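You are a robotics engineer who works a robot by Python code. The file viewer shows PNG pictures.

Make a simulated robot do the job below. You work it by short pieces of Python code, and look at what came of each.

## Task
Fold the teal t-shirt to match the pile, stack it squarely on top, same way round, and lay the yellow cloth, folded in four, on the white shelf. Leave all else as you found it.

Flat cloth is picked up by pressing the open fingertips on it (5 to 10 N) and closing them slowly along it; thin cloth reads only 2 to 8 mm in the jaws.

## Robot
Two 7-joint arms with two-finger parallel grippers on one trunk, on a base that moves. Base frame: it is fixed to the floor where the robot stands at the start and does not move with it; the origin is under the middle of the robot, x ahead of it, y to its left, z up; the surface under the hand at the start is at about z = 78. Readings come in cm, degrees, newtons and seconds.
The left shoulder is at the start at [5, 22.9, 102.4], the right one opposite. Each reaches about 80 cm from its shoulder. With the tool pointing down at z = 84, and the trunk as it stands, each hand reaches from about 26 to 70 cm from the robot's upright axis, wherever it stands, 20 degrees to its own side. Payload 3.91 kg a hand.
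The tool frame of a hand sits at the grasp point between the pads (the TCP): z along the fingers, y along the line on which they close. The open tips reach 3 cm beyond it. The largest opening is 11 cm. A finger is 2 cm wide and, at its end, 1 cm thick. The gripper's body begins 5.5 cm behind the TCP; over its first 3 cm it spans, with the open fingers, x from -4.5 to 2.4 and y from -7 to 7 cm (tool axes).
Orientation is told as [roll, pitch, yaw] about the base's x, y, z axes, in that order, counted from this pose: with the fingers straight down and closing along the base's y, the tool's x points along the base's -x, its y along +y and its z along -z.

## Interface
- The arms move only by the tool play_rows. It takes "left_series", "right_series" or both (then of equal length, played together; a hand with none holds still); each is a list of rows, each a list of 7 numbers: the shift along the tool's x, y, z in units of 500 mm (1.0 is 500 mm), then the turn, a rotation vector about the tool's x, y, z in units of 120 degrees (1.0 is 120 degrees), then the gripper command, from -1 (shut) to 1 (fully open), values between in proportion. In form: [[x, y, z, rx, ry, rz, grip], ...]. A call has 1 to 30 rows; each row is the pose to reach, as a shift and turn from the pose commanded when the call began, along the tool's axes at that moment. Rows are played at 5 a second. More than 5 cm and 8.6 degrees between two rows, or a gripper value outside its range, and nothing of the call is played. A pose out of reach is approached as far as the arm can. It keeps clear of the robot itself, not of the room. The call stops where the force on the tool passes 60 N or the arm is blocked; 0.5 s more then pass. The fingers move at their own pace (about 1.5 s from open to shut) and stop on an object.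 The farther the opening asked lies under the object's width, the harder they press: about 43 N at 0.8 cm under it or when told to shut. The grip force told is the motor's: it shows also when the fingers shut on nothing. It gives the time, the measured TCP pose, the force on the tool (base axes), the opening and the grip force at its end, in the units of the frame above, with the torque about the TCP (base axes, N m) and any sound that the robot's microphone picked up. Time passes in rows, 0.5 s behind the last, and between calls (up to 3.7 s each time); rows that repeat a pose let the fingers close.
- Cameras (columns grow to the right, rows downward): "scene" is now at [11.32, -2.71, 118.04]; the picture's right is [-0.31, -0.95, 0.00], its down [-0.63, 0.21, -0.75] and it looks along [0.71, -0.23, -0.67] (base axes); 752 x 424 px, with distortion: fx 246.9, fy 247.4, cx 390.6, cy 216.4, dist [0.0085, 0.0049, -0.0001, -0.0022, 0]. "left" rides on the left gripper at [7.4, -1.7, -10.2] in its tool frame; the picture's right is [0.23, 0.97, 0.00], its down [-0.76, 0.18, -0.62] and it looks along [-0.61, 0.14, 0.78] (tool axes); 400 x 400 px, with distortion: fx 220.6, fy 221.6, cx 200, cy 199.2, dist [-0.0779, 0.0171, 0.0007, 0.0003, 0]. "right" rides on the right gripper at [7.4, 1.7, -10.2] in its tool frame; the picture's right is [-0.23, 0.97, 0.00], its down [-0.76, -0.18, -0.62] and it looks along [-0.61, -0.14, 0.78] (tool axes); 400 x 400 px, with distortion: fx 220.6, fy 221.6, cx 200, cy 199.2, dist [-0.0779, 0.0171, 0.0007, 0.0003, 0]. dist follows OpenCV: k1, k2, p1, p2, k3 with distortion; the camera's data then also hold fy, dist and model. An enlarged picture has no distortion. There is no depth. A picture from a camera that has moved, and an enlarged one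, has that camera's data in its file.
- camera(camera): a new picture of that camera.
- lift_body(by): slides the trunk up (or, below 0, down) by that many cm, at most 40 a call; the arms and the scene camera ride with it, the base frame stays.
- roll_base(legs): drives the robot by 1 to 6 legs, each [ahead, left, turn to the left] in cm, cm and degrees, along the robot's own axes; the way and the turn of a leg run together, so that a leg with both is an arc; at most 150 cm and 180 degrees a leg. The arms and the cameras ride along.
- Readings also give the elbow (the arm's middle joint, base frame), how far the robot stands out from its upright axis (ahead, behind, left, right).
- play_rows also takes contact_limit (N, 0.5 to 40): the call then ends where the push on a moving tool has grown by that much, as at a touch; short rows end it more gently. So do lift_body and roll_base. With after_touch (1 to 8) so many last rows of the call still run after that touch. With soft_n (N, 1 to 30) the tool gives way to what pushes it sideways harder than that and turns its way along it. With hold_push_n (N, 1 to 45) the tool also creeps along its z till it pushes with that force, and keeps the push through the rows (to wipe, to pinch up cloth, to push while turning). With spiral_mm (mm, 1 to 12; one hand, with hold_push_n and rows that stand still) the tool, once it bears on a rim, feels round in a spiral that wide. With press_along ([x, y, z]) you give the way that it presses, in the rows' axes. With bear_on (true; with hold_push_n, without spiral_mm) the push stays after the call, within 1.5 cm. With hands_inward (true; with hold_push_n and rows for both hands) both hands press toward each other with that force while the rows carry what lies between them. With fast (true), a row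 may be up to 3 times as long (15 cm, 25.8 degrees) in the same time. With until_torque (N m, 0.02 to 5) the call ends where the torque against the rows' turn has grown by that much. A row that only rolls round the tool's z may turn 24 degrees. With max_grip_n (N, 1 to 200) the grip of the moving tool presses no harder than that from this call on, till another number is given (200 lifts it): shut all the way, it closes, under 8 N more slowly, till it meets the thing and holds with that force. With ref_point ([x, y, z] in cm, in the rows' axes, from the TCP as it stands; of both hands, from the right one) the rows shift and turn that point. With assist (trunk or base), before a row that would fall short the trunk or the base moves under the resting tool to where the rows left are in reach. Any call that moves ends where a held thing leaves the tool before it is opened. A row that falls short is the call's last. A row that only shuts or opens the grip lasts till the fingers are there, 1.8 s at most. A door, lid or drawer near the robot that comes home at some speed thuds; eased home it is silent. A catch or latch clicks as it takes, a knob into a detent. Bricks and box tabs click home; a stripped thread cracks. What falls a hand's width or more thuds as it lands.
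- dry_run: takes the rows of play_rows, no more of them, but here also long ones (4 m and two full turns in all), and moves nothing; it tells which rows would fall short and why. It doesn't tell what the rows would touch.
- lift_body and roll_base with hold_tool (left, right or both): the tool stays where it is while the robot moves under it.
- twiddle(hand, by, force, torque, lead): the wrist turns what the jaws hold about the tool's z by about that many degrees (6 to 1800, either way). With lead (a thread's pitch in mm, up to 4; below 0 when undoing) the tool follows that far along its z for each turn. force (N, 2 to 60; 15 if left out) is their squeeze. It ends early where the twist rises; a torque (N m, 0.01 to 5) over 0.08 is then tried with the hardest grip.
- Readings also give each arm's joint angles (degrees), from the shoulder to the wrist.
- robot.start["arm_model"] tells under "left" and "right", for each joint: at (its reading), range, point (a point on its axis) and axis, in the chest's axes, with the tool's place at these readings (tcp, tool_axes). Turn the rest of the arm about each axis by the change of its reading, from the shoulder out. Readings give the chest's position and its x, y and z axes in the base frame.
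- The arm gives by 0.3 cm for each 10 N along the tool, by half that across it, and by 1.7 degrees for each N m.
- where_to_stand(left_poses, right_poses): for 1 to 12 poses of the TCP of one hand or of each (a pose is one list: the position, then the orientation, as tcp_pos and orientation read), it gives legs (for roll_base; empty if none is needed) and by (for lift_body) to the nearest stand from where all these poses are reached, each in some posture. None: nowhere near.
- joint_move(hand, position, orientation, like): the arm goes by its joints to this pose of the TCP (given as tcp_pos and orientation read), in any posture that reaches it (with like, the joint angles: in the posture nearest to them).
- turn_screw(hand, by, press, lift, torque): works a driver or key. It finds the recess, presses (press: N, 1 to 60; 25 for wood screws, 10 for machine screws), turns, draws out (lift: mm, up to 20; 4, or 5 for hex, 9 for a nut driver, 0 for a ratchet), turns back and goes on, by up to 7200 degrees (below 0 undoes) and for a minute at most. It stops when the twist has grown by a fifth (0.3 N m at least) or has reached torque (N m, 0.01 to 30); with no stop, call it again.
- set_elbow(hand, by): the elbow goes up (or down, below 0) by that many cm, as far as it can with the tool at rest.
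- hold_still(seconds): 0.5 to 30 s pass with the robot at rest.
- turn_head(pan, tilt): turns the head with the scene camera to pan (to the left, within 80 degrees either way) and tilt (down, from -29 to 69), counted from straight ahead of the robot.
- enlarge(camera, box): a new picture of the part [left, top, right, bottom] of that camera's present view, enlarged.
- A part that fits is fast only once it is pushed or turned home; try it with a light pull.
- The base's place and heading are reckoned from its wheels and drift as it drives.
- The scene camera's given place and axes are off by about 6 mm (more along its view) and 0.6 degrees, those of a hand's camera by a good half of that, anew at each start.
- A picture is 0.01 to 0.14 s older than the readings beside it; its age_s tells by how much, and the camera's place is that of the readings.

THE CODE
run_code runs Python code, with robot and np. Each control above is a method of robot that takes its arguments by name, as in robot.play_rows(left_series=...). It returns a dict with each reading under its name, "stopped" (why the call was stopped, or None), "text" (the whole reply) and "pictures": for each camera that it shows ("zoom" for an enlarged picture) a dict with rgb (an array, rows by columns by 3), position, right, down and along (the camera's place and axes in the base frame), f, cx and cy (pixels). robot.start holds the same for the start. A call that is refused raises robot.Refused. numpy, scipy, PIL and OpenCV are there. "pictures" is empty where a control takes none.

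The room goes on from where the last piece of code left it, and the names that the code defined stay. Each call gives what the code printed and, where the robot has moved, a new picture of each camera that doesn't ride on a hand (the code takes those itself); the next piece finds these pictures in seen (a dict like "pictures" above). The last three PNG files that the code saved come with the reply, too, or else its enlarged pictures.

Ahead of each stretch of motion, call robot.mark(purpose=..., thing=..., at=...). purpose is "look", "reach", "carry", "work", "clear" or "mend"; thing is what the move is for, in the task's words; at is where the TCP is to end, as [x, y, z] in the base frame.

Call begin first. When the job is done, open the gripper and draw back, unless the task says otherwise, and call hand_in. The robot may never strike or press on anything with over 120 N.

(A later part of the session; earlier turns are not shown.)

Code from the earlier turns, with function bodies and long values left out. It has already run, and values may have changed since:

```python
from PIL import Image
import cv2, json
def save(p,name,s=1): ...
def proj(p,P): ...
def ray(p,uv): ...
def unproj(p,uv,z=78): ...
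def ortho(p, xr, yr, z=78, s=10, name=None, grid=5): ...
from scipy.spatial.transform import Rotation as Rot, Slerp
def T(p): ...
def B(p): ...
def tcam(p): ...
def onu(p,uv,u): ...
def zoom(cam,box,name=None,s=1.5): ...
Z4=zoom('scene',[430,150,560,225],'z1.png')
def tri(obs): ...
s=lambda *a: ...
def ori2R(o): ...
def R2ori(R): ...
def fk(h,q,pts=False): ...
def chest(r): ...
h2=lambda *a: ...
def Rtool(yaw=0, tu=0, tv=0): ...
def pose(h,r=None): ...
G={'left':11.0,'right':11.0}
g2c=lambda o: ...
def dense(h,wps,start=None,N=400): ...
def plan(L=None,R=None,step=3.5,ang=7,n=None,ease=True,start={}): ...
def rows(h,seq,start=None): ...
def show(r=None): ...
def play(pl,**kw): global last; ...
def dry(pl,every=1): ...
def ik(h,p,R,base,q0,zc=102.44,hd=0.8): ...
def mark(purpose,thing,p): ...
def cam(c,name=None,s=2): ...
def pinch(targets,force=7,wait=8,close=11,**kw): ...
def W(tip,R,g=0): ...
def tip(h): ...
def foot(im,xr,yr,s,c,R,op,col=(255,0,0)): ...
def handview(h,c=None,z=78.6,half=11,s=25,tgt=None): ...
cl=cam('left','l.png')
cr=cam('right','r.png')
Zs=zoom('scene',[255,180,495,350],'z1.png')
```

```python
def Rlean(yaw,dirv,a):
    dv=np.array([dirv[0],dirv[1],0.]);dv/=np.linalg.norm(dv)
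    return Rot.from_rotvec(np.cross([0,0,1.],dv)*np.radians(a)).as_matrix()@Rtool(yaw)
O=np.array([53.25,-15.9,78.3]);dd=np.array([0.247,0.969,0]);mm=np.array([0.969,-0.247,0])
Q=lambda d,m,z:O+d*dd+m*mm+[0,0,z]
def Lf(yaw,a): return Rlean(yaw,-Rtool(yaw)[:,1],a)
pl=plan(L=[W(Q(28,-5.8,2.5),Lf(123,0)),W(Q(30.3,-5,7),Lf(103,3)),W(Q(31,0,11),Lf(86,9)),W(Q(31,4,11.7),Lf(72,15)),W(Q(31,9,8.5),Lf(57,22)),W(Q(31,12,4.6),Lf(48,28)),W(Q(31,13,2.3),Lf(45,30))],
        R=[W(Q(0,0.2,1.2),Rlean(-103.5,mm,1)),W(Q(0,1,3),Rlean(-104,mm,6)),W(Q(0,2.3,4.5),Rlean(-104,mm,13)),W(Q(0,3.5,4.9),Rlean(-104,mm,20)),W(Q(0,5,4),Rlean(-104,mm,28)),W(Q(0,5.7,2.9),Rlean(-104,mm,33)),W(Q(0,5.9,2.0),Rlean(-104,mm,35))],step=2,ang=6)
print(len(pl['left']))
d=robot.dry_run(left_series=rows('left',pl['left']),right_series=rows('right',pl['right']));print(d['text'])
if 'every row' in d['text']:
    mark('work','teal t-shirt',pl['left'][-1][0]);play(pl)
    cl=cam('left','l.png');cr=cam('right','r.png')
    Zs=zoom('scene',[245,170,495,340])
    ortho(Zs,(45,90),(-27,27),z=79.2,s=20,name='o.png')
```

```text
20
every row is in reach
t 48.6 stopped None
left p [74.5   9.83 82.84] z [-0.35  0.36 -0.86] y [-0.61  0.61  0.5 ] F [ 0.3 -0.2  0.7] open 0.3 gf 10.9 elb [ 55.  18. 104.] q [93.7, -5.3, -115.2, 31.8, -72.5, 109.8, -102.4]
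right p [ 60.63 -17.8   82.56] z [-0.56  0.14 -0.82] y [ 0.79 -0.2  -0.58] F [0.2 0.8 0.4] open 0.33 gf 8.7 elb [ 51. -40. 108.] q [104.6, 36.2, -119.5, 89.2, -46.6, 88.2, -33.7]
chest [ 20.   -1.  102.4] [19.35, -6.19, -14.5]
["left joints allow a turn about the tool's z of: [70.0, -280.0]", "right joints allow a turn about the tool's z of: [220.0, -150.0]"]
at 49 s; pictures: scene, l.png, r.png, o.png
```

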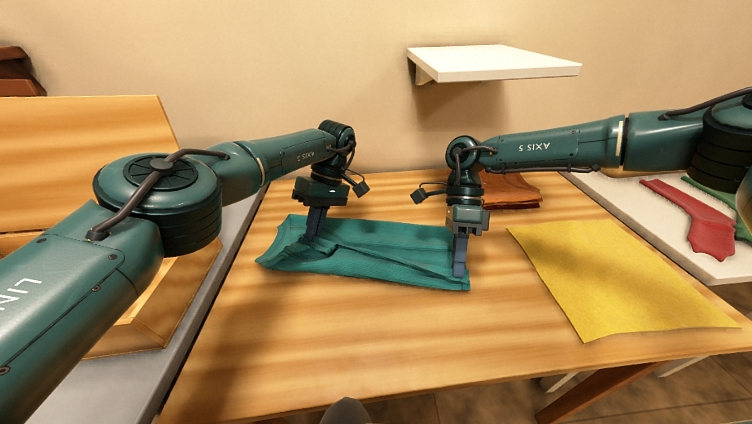

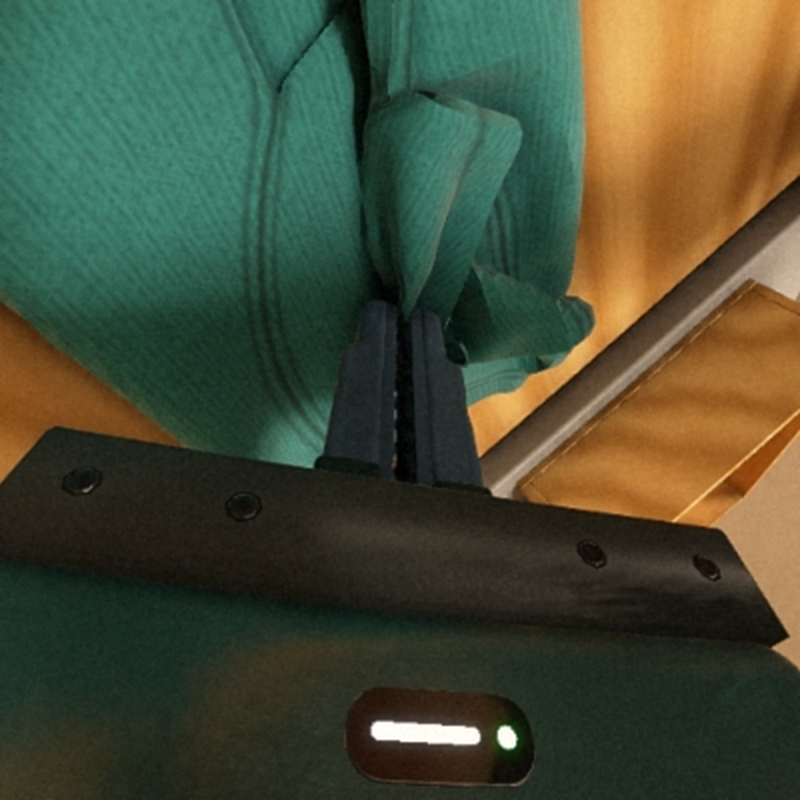

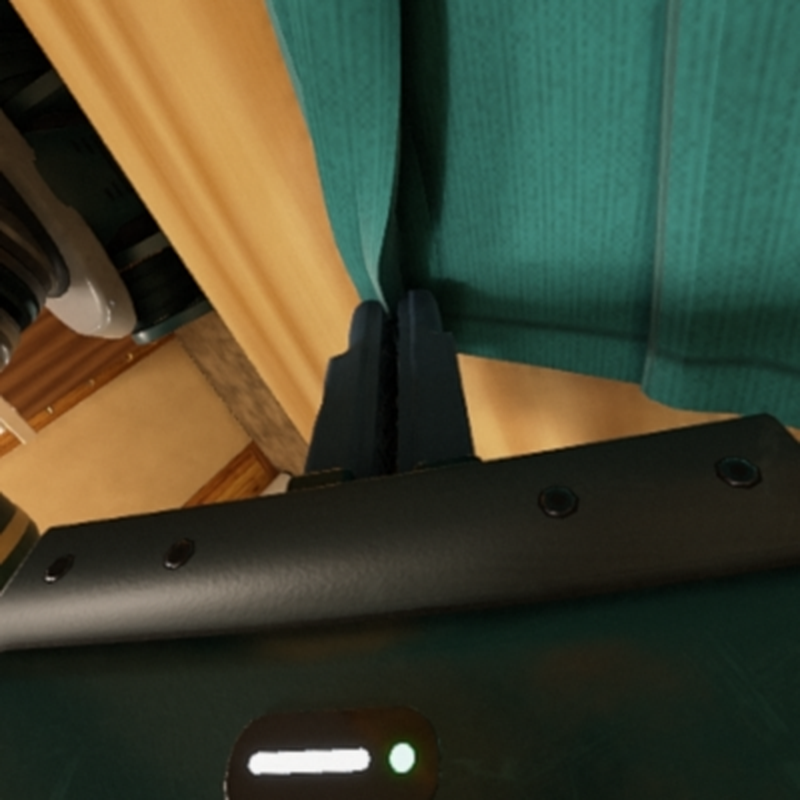

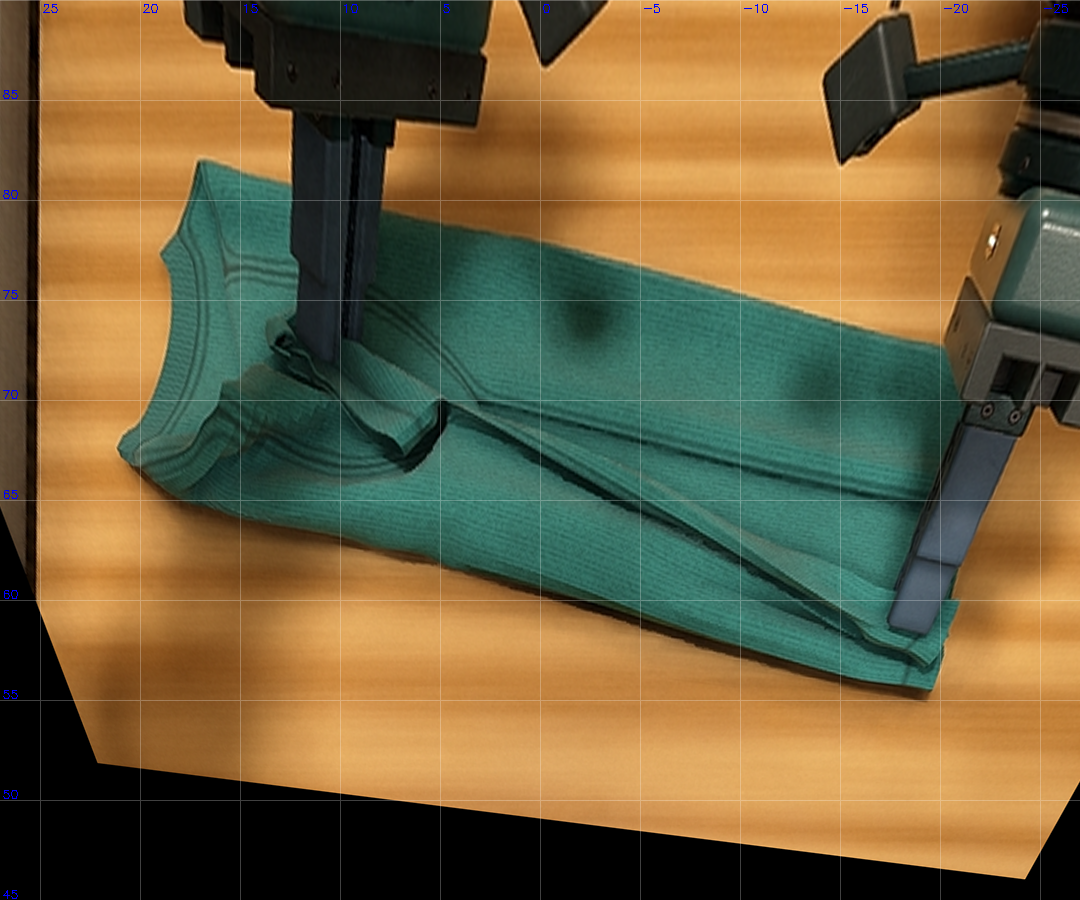

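```python
Zs=zoom('scene',[245,205,375,290],'z1.png');Zs2=zoom('scene',[395,235,495,300],'z2.png')
```

```text
at 49 s; pictures: z1.png, z2.png
```

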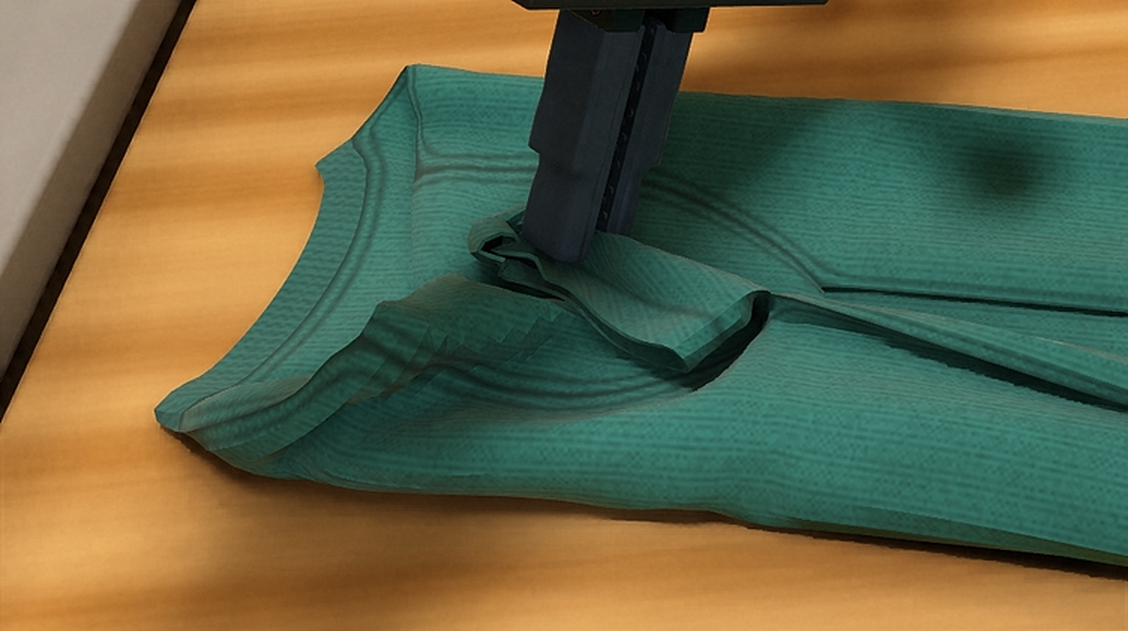

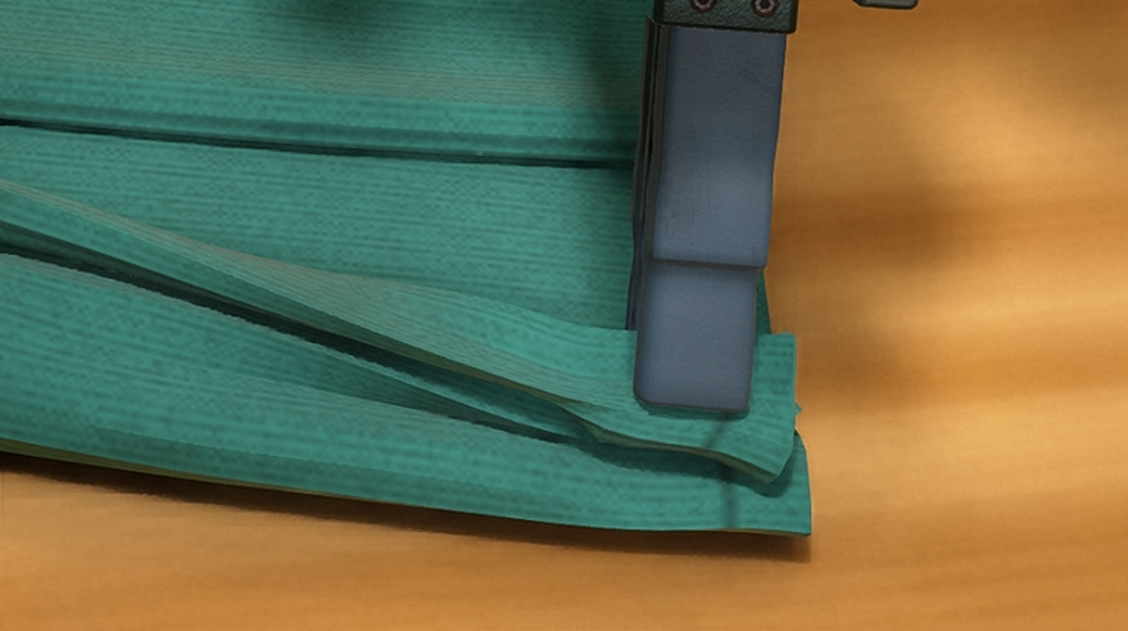

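```python
pl1=plan(L=[W(Q(31.2,14.3,2.3),Lf(46,27),0)],R=[W(Q(0,6.0,2.0),Rlean(-104,mm,33),0)],n=3,ease=False)
st={h:pl1[h][-1][:2] for h in pl1}
pl2=plan(L=[W(Q(31,14.3,2.8),Lf(48,12),5)],R=[W(Q(0,6.0,2.6),Rlean(-104,mm,14),5)],n=6,ease=False,start=st)
pl={h:pl1[h]+pl2[h] for h in pl1}
mark('clear','teal t-shirt',pl['left'][-1][0]);play(pl)
Zs=zoom('scene',[245,170,495,340],'z1.png')
cl=cam('left','l.png');cr=cam('right','r.png')
```

```text
t 50.9 stopped None
left p [75.3  10.15 83.94] z [-0.15  0.14 -0.98] y [-0.73  0.65  0.21] F [ 0.   0.2 -0.3] open 5.05 gf 0.1 elb [ 55.  26. 107.] q [99.6, 10.6, -109.6, 57.2, -72.0, 92.4, -89.2]
right p [ 59.82 -17.57  83.76] z [-0.24  0.06 -0.97] y [ 0.94 -0.24 -0.25] F [0.4 0.1 0.3] open 4.98 gf 0.1 elb [ 48. -42. 112.] q [114.7, 40.7, -122.1, 107.3, -61.6, 74.8, -20.5]
chest [ 20.   -1.  102.4] [19.35, -6.19, -14.5]
["left joints allow a turn about the tool's z of: [80.0, -270.0]", "right joints allow a turn about the tool's z of: [200.0, -160.0]"]
at 51 s; pictures: scene, z1.png, l.png, r.png
```

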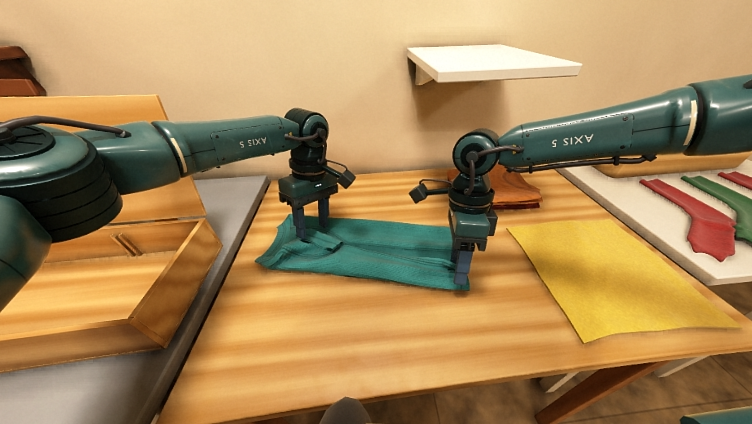

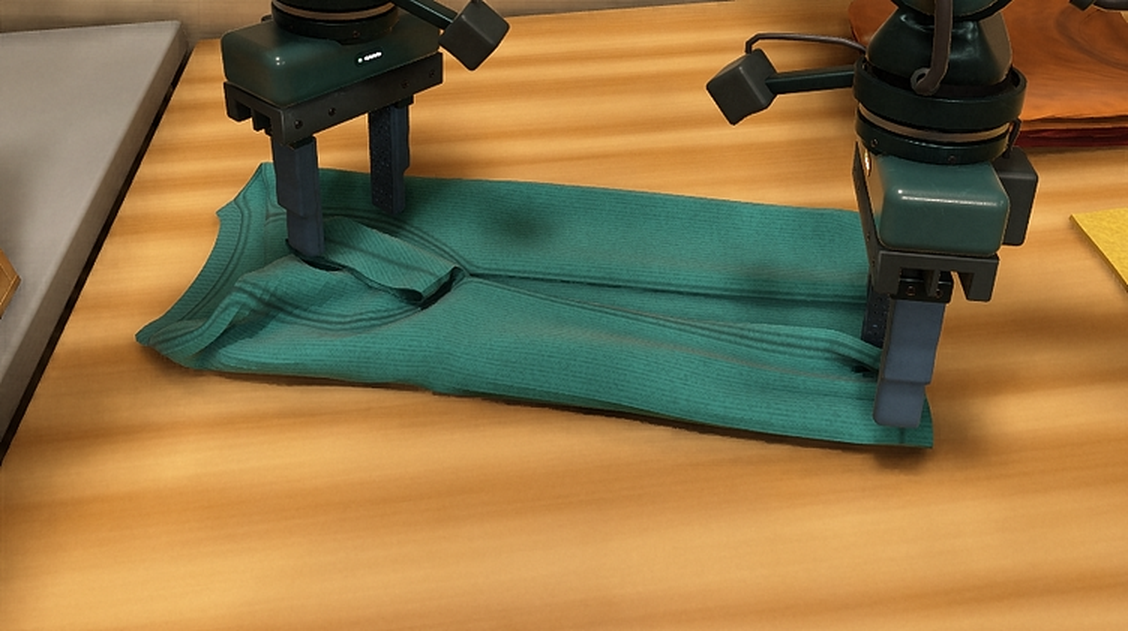

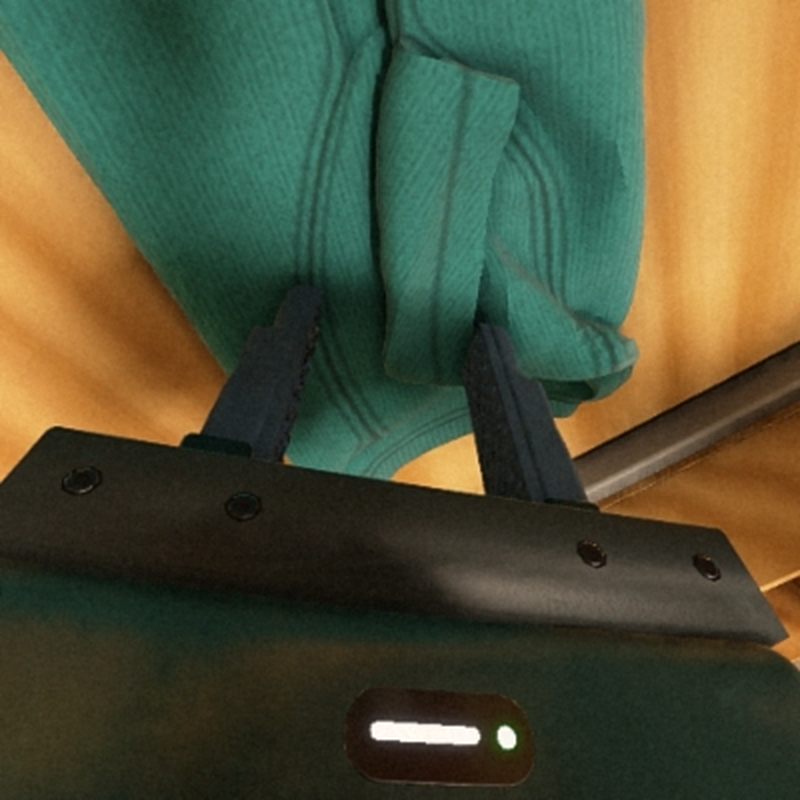

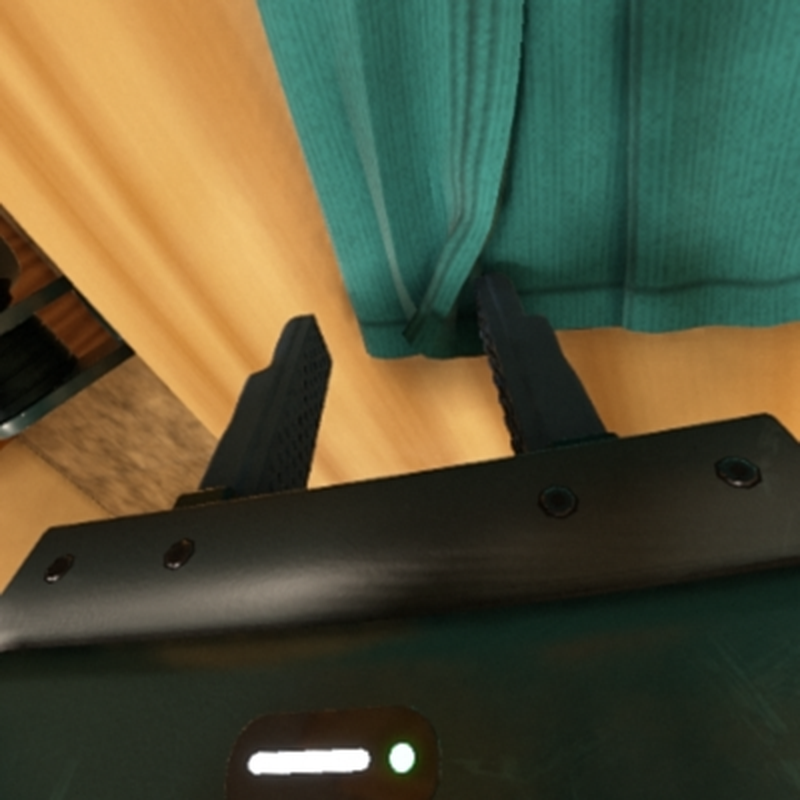

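```python
Image.fromarray(np.hstack([handview('left',cl,80.2),handview('right',cr,79.6)])).save('o.png')
Zs2=zoom('scene',[250,215,360,285],'z2.png')
print('cuff inner corner',tri([(cl,h2(517,82)),(Zs,s(421,303))]))
print('cuff fold end',tri([(cl,h2(400,50)),(Zs,s(459,270))]))
print('armpit N',tri([(cl,h2(383,35)),(Zs,s(470,274))]))
print(tip('left'),tip('right'))
```

```text
cuff inner corner (array([68.09,  6.06, 79.17]), [0.25, 0.25])
cuff fold end (array([70.74,  3.91, 78.78]), [0.11, 0.11])
armpit N (array([70.91,  3.39, 78.19]), [0.16, 0.16])
[74.84021906 10.56267022 81.00447304] [ 59.09486044 -17.37726913  80.85426822]
at 51 s; pictures: o.png, z2.png
```

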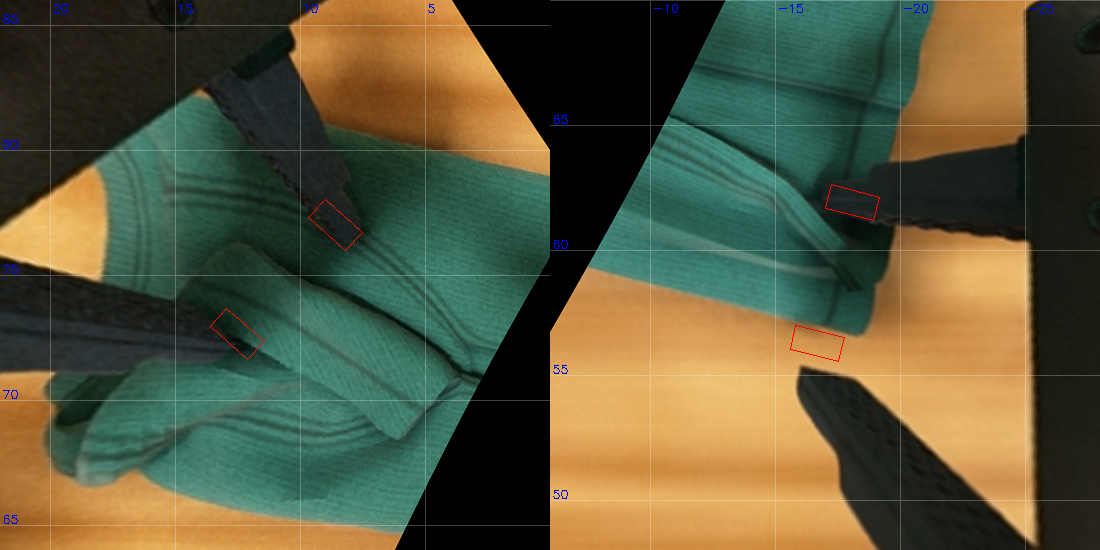

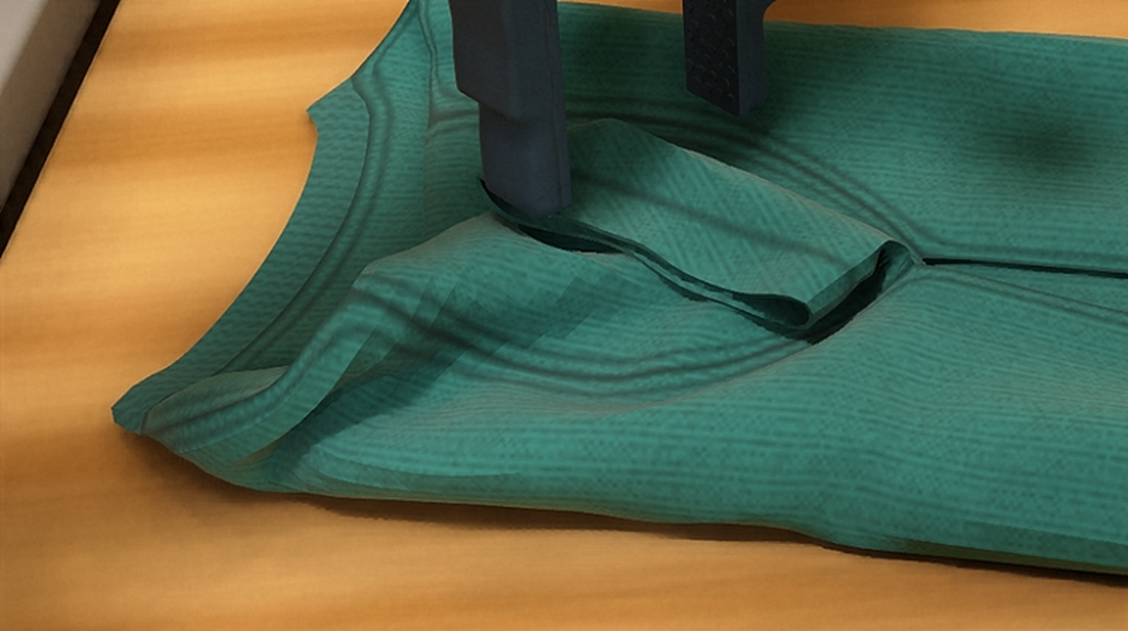

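```python
pl1=plan(L=[W([74.3,10.6,80.7],Rtool(50),7)],R=[W([59.2,-17.2,80.1],Rtool(-104),5)],n=4,ease=False)
st={h:pl1[h][-1][:2] for h in pl1};G0=dict(G);G.update(left=7,right=5)
pl2=plan(L=[W([77,8.7,80.4],Rtool(52),6.5),W([79.5,7.2,80.6],Rtool(54,0,4),4),W([80.3,6,85],Rtool(60,0,6),3.5)],
         R=[W([62,-17.9,80],Rtool(-104),5),W([64.8,-18.6,80.2],Rtool(-104,0,4),4),W([65,-18.6,84.5],Rtool(-98,0,10),3.5)],step=1.3,start=st)
G.update(G0)
pl={h:pl1[h]+pl2[h] for h in pl1};print(len(pl['left']))
d=robot.dry_run(left_series=rows('left',pl['left']),right_series=rows('right',pl['right']));print(d['text'])
if 'every row' in d['text']:
    mark('work','teal t-shirt',pl['left'][-1][0]);play(pl)
    Zs=zoom('scene',[245,170,495,340],'z1.png')
    cl=cam('left','l.png');cr=cam('right','r.png')
```

```text
15
every row is in reach
t 55.1 stopped None
left p [80.06  6.04 88.03] z [ 0.1   0.   -0.99] y [-0.86  0.5  -0.09] F [-0.1  0.2 -0.1] open 3.52 gf 0.0 elb [ 55.  25. 108.] q [102.3, 8.4, -105.8, 54.6, -76.0, 81.8, -76.6]
right p [ 64.42 -18.59  87.48] z [ 0.18 -0.   -0.98] y [ 0.97 -0.14  0.18] F [0.1 0.1 0. ] open 3.44 gf 0.0 elb [ 46. -43. 115.] q [124.2, 42.2, -124.5, 114.6, -80.6, 67.3, -16.1]
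chest [ 20.   -1.  102.4] [19.35, -6.19, -14.5]
["left joints allow a turn about the tool's z of: [90.0, -260.0]", "right joints allow a turn about the tool's z of: [190.0, -150.0]"]
at 55 s; pictures: scene, z1.png, l.png, r.png
```

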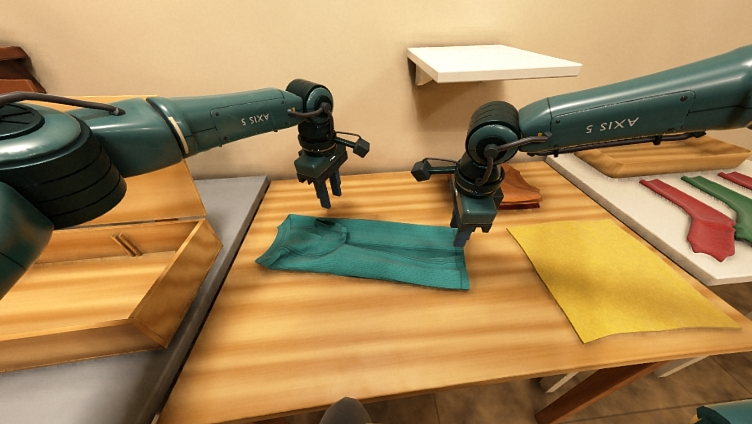

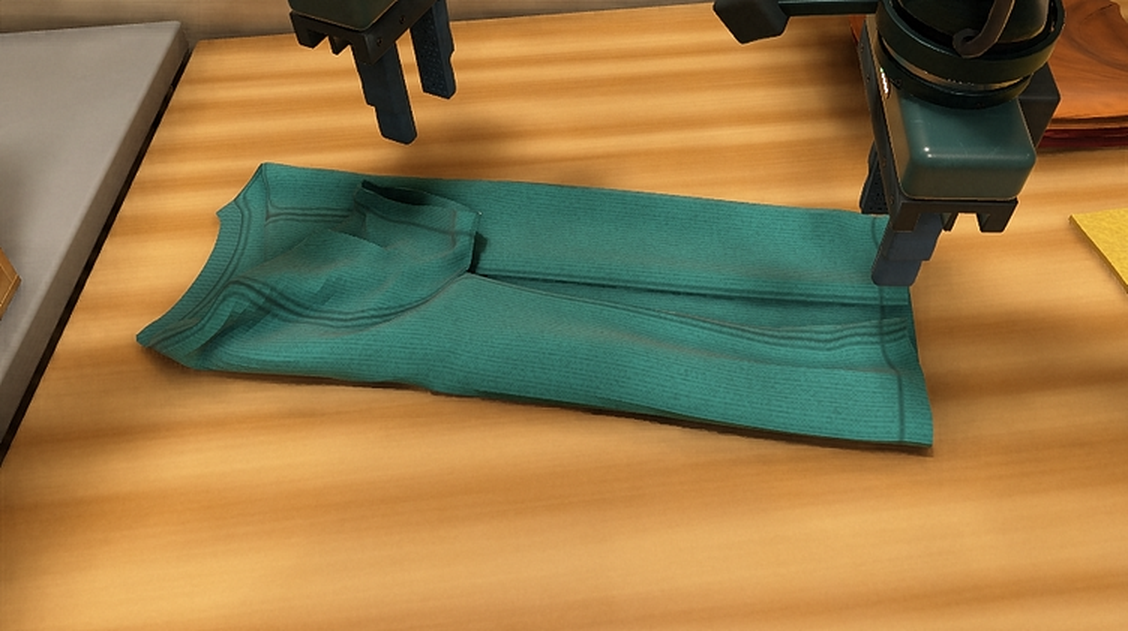

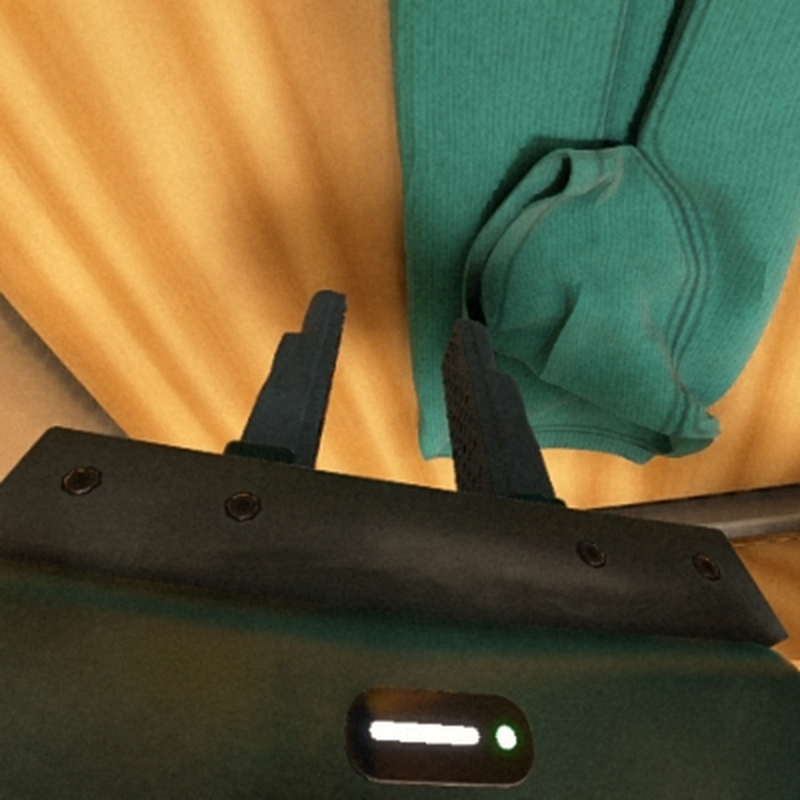

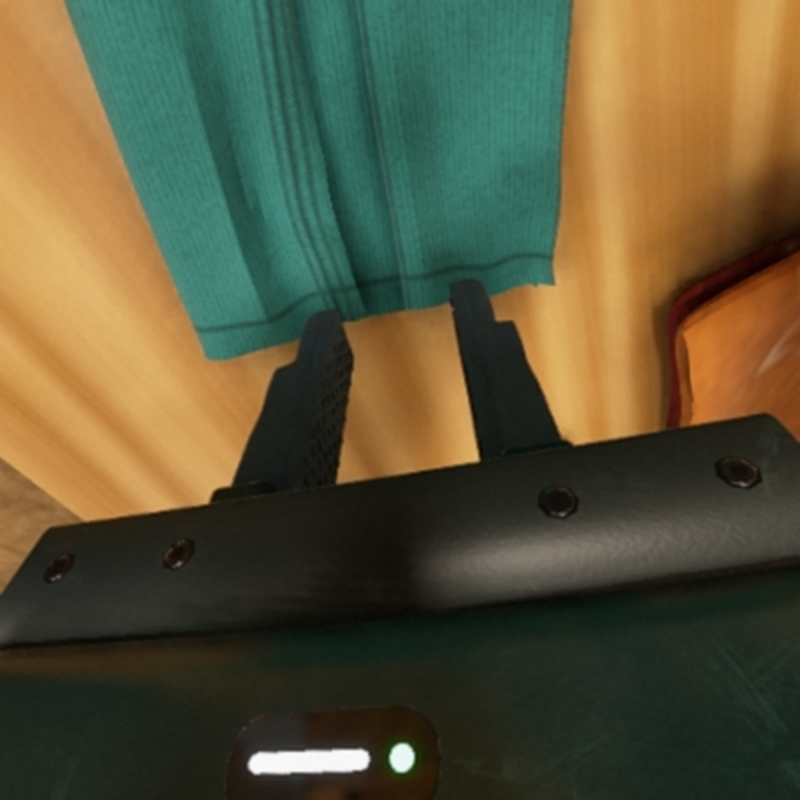

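```python
Zs=zoom('scene',[245,195,485,305])
ortho(Zs,(48,88),(-27,27),z=79.0,s=22,name='o.png')
zoom('scene',[250,205,370,285],'z1.png')
a=ortho(cl,(52,86),(-5,27),z=79.3,s=20);b=ortho(cr,(52,86),(-32,0),z=78.9,s=20)
Image.fromarray(np.hstack([a,b])).save('o2.png')
```

```text
at 55 s; pictures: o.png, z1.png, o2.png
```

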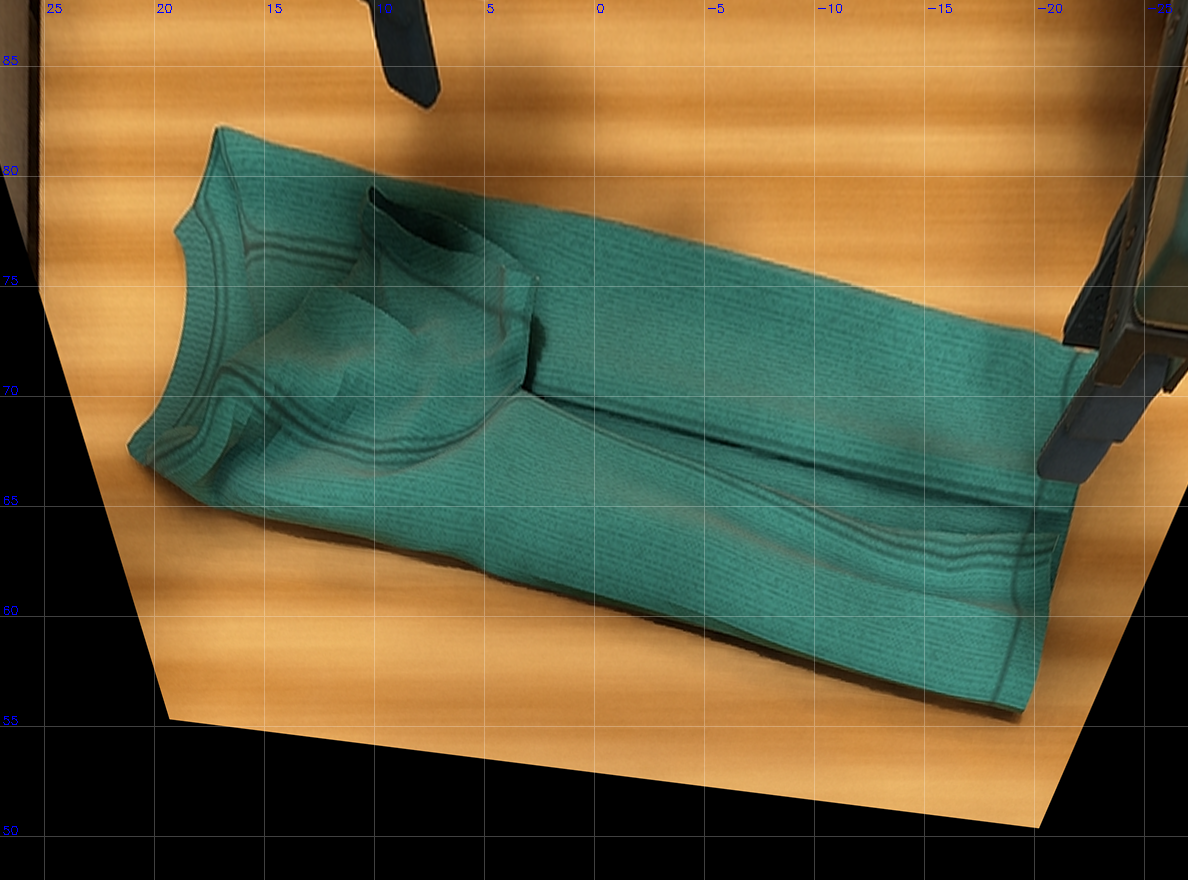

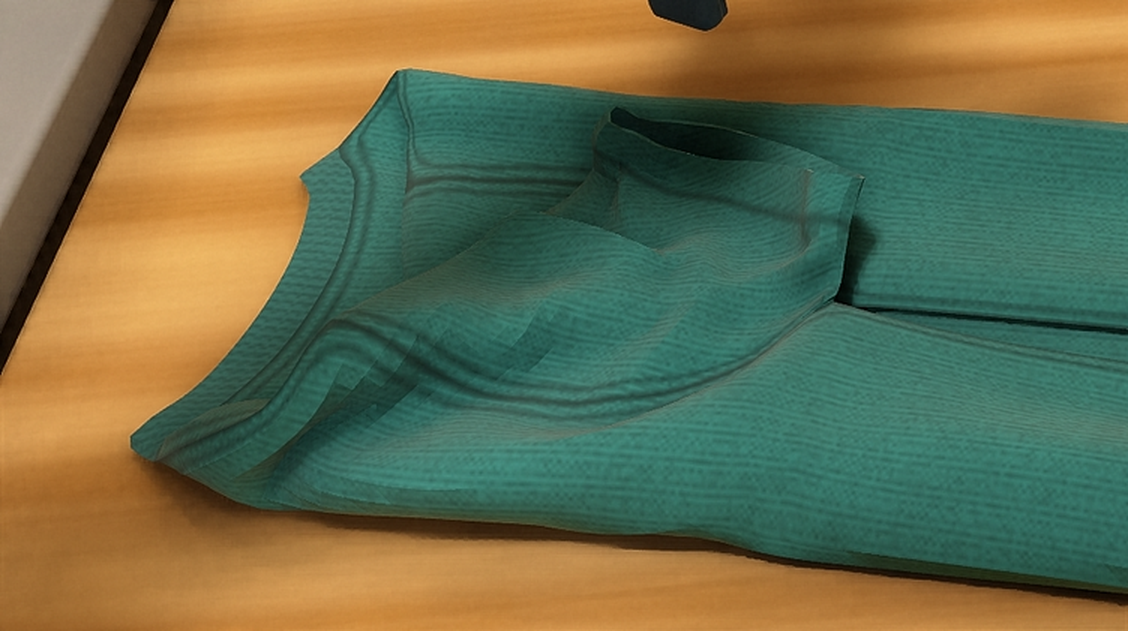

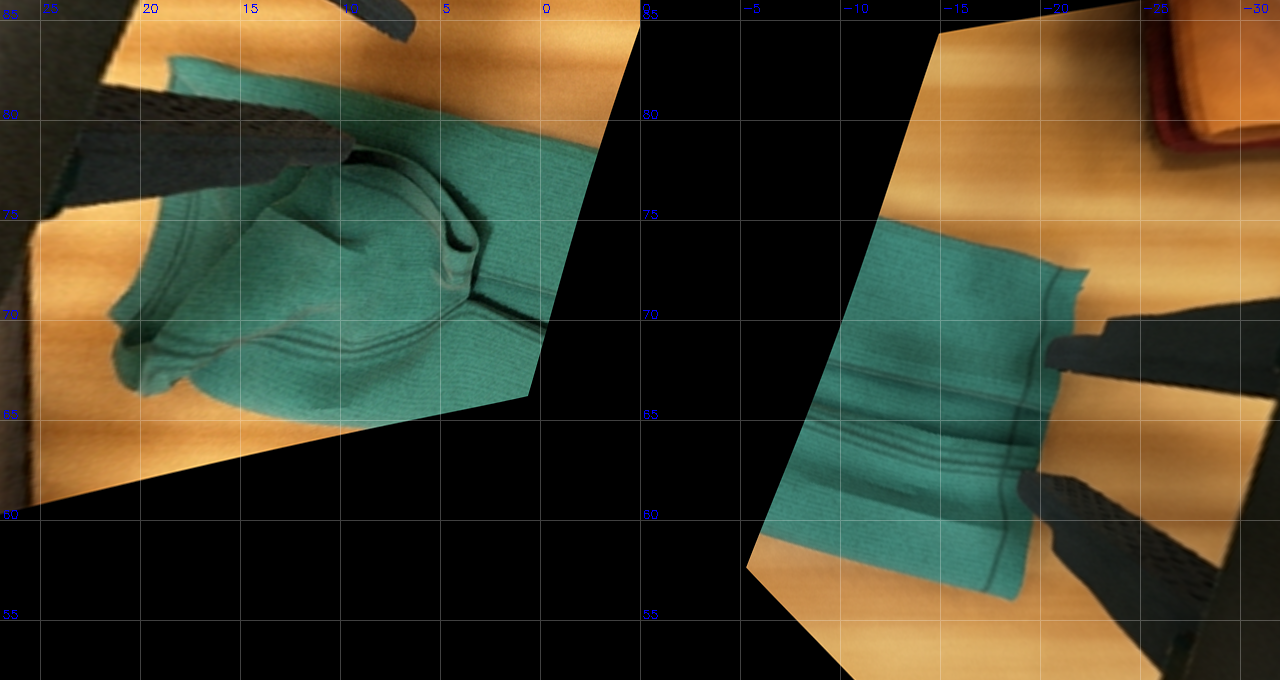

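```python
Zs=zoom('scene',[250,205,370,285])
Zl=zoom('left',[200,50,380,250],'z1.png',2)
print('inner corner',tri([(cl,h2(566,150)),(Zs,s(862,178))]))
print('shoulder seam',tri([(cl,h2(690,425)),(Zs,s(345,320))]))
print('buckle end',tri([(cl,h2(577,288)),(Zs,s(658,250))]))
print('buckle start',tri([(cl,h2(537,372)),(Zs,s(545,212))]))
print('armpit',tri([(cl,h2(634,146)),(Zs,s(835,302))]))
for z in (80,80.5,81,81.5,82): print(z,'tip',unproj(Zs,s(613,110),z).round(1),'mid upper',unproj(Zs,s(700,158),z).round(1),'| left cam edges',unproj(cl,[h2(484,305),h2(465,290)],z).round(1).tolist())
```

```text
inner corner (array([73.72,  2.63, 80.52]), [0.27, 0.27])
shoulder seam (array([68.98, 15.72, 81.67]), [0.41, 0.41])
buckle end (array([73.37,  8.74, 78.91]), [0.44, 0.44])
buckle start (array([75.51, 12.39, 79.21]), [0.82, 0.82])
armpit (array([70.84,  3.59, 78.54]), [0.28, 0.28])
80 tip [[78.2  9.9 80. ]] mid upper [[75.7  7.1 80. ]] | left cam edges [[77.6, 8.5, 80.0], [78.3, 7.6, 80.0]]
80.5 tip [[77.6  9.7 80.5]] mid upper [[75.1  7.  80.5]] | left cam edges [[77.6, 8.2, 80.5], [78.3, 7.3, 80.5]]
81 tip [[77.   9.6 81. ]] mid upper [[74.5  6.9 81. ]] | left cam edges [[77.6, 8.0, 81.0], [78.2, 7.1, 81.0]]
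81.5 tip [[76.4  9.4 81.5]] mid upper [[73.9  6.8 81.5]] | left cam edges [[77.6, 7.7, 81.5], [78.2, 6.8, 81.5]]
82 tip [[75.8  9.3 82. ]] mid upper [[73.4  6.7 82. ]] | left cam edges [[77.6, 7.4, 82.0], [78.1, 6.6, 82.0]]
at 55 s; pictures: z1.png
```

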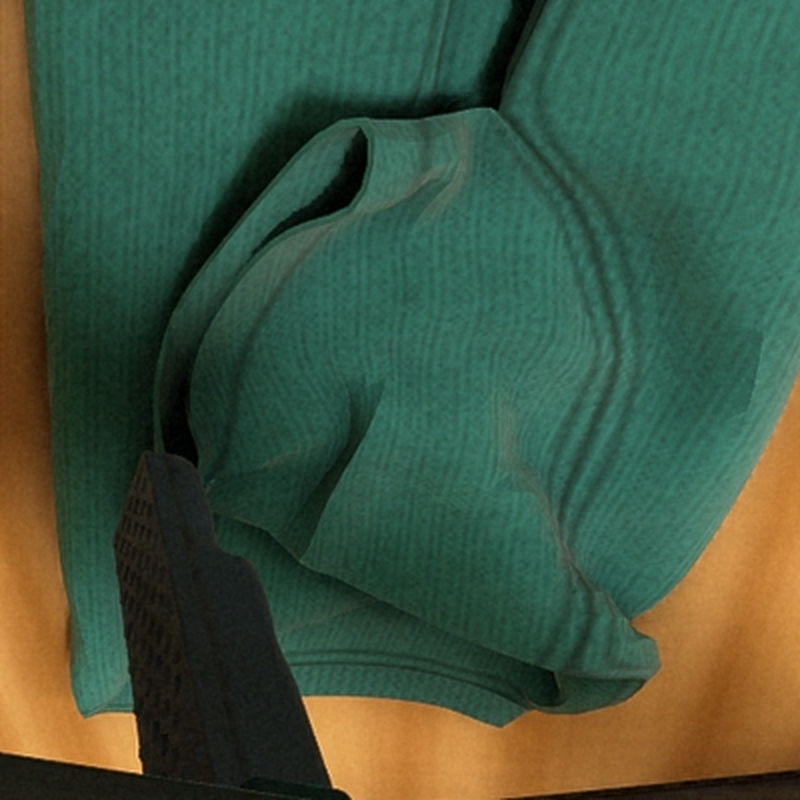

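```python
pl1=plan(L=[W([77.8,9.0,82.5],Rtool(74,0,1),3.5),W([77.3,9.3,79.55],Rtool(76),3.5)],step=1.6)
p_,R_,_=pl1['left'][-1]
pl={'left':pl1['left']+[(p_,R_,g) for g in(2.6,1.8,1.0,0,0,0)]}
mark('mend','teal t-shirt',p_);play(pl)
Zs=zoom('scene',[250,195,370,285],'z1.png');cl=cam('left','l.png')
```

```text
t 63.8 stopped None
left p [77.27  9.36 82.55] z [ 0. -0. -1.] y [-0.97  0.24 -0.  ] F [ 0.3 -0.1  0. ] open 0.27 gf 23.3 elb [ 55.  29. 107.] q [99.6, 14.9, -110.2, 63.2, -73.5, 78.6, -59.7]
right p [ 64.42 -18.6   87.49] z [ 0.18 -0.   -0.98] y [ 0.97 -0.14  0.18] F [ 0.   0.2 -0.1] open 3.44 gf 0.0 elb [ 46. -43. 115.] q [124.2, 42.2, -124.5, 114.6, -80.5, 67.3, -16.1]
chest [ 20.   -1.  102.4] [19.35, -6.19, -14.5]
["left joints allow a turn about the tool's z of: [110.0, -240.0]"]
at 64 s; pictures: scene, z1.png, l.png
```

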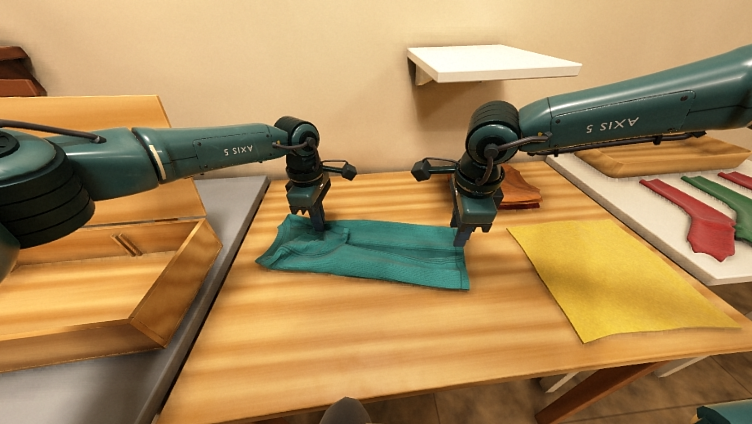

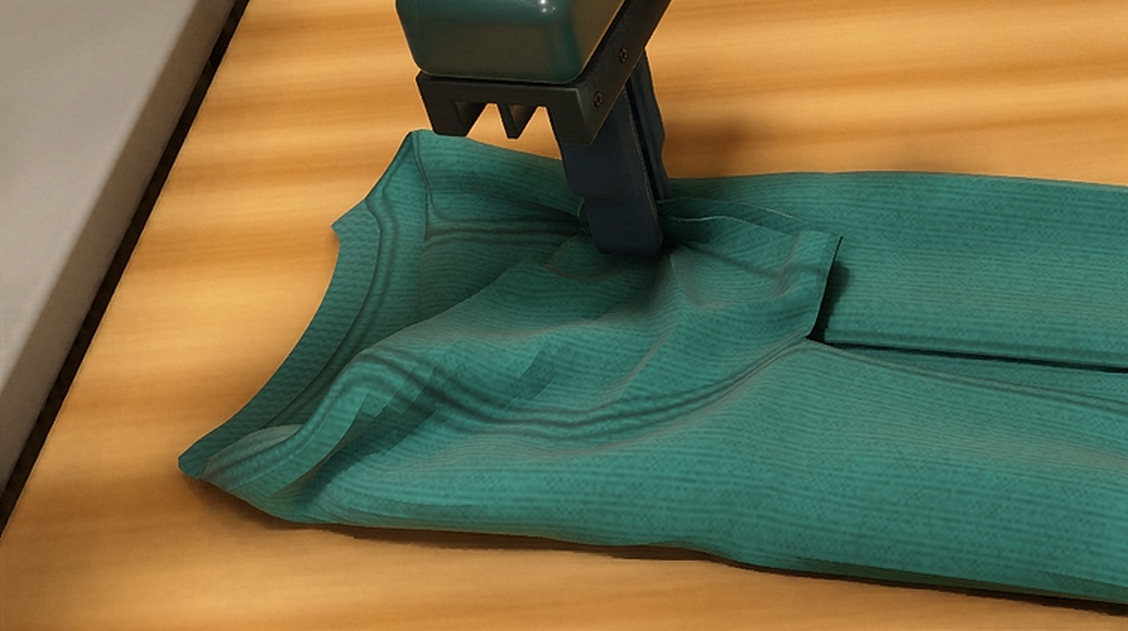

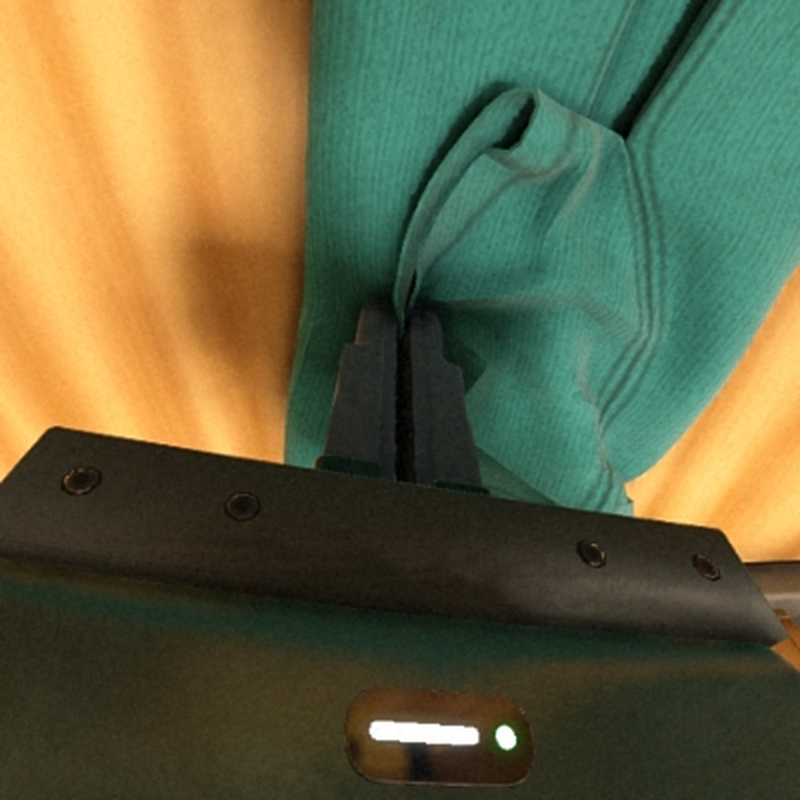

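```python
pl=plan(L=[W([78.6,9.1,80.6],Rlean(76,mm,5),0),W([79.8,8.8,80.3],Rlean(76,mm,10),0)],step=0.8,ang=3)
mark('mend','teal t-shirt',pl['left'][-1][0]);play(pl)
Zs=zoom('scene',[250,195,370,285],'z1.png');cl=cam('left','l.png')
```

```text
t 65.8 stopped None
left p [80.31  8.59 83.19] z [-0.17  0.04 -0.98] y [-0.95  0.24  0.18] F [ 0.   0.  -0.1] open 0.27 gf 22.9 elb [ 56.  18. 103.] q [93.2, -4.0, -109.2, 22.5, -68.9, 95.6, -79.7]
right p [ 64.43 -18.58  87.5 ] z [ 0.18 -0.   -0.98] y [ 0.97 -0.14  0.18] F [0.1 0.1 0. ] open 3.44 gf 0.0 elb [ 46. -43. 115.] q [124.2, 42.2, -124.5, 114.6, -80.5, 67.3, -16.1]
chest [ 20.   -0.9 102.4] [19.34, -6.19, -14.5]
["left joints allow a turn about the tool's z of: [90.0, -250.0]"]
at 66 s; pictures: scene, z1.png, l.png
```

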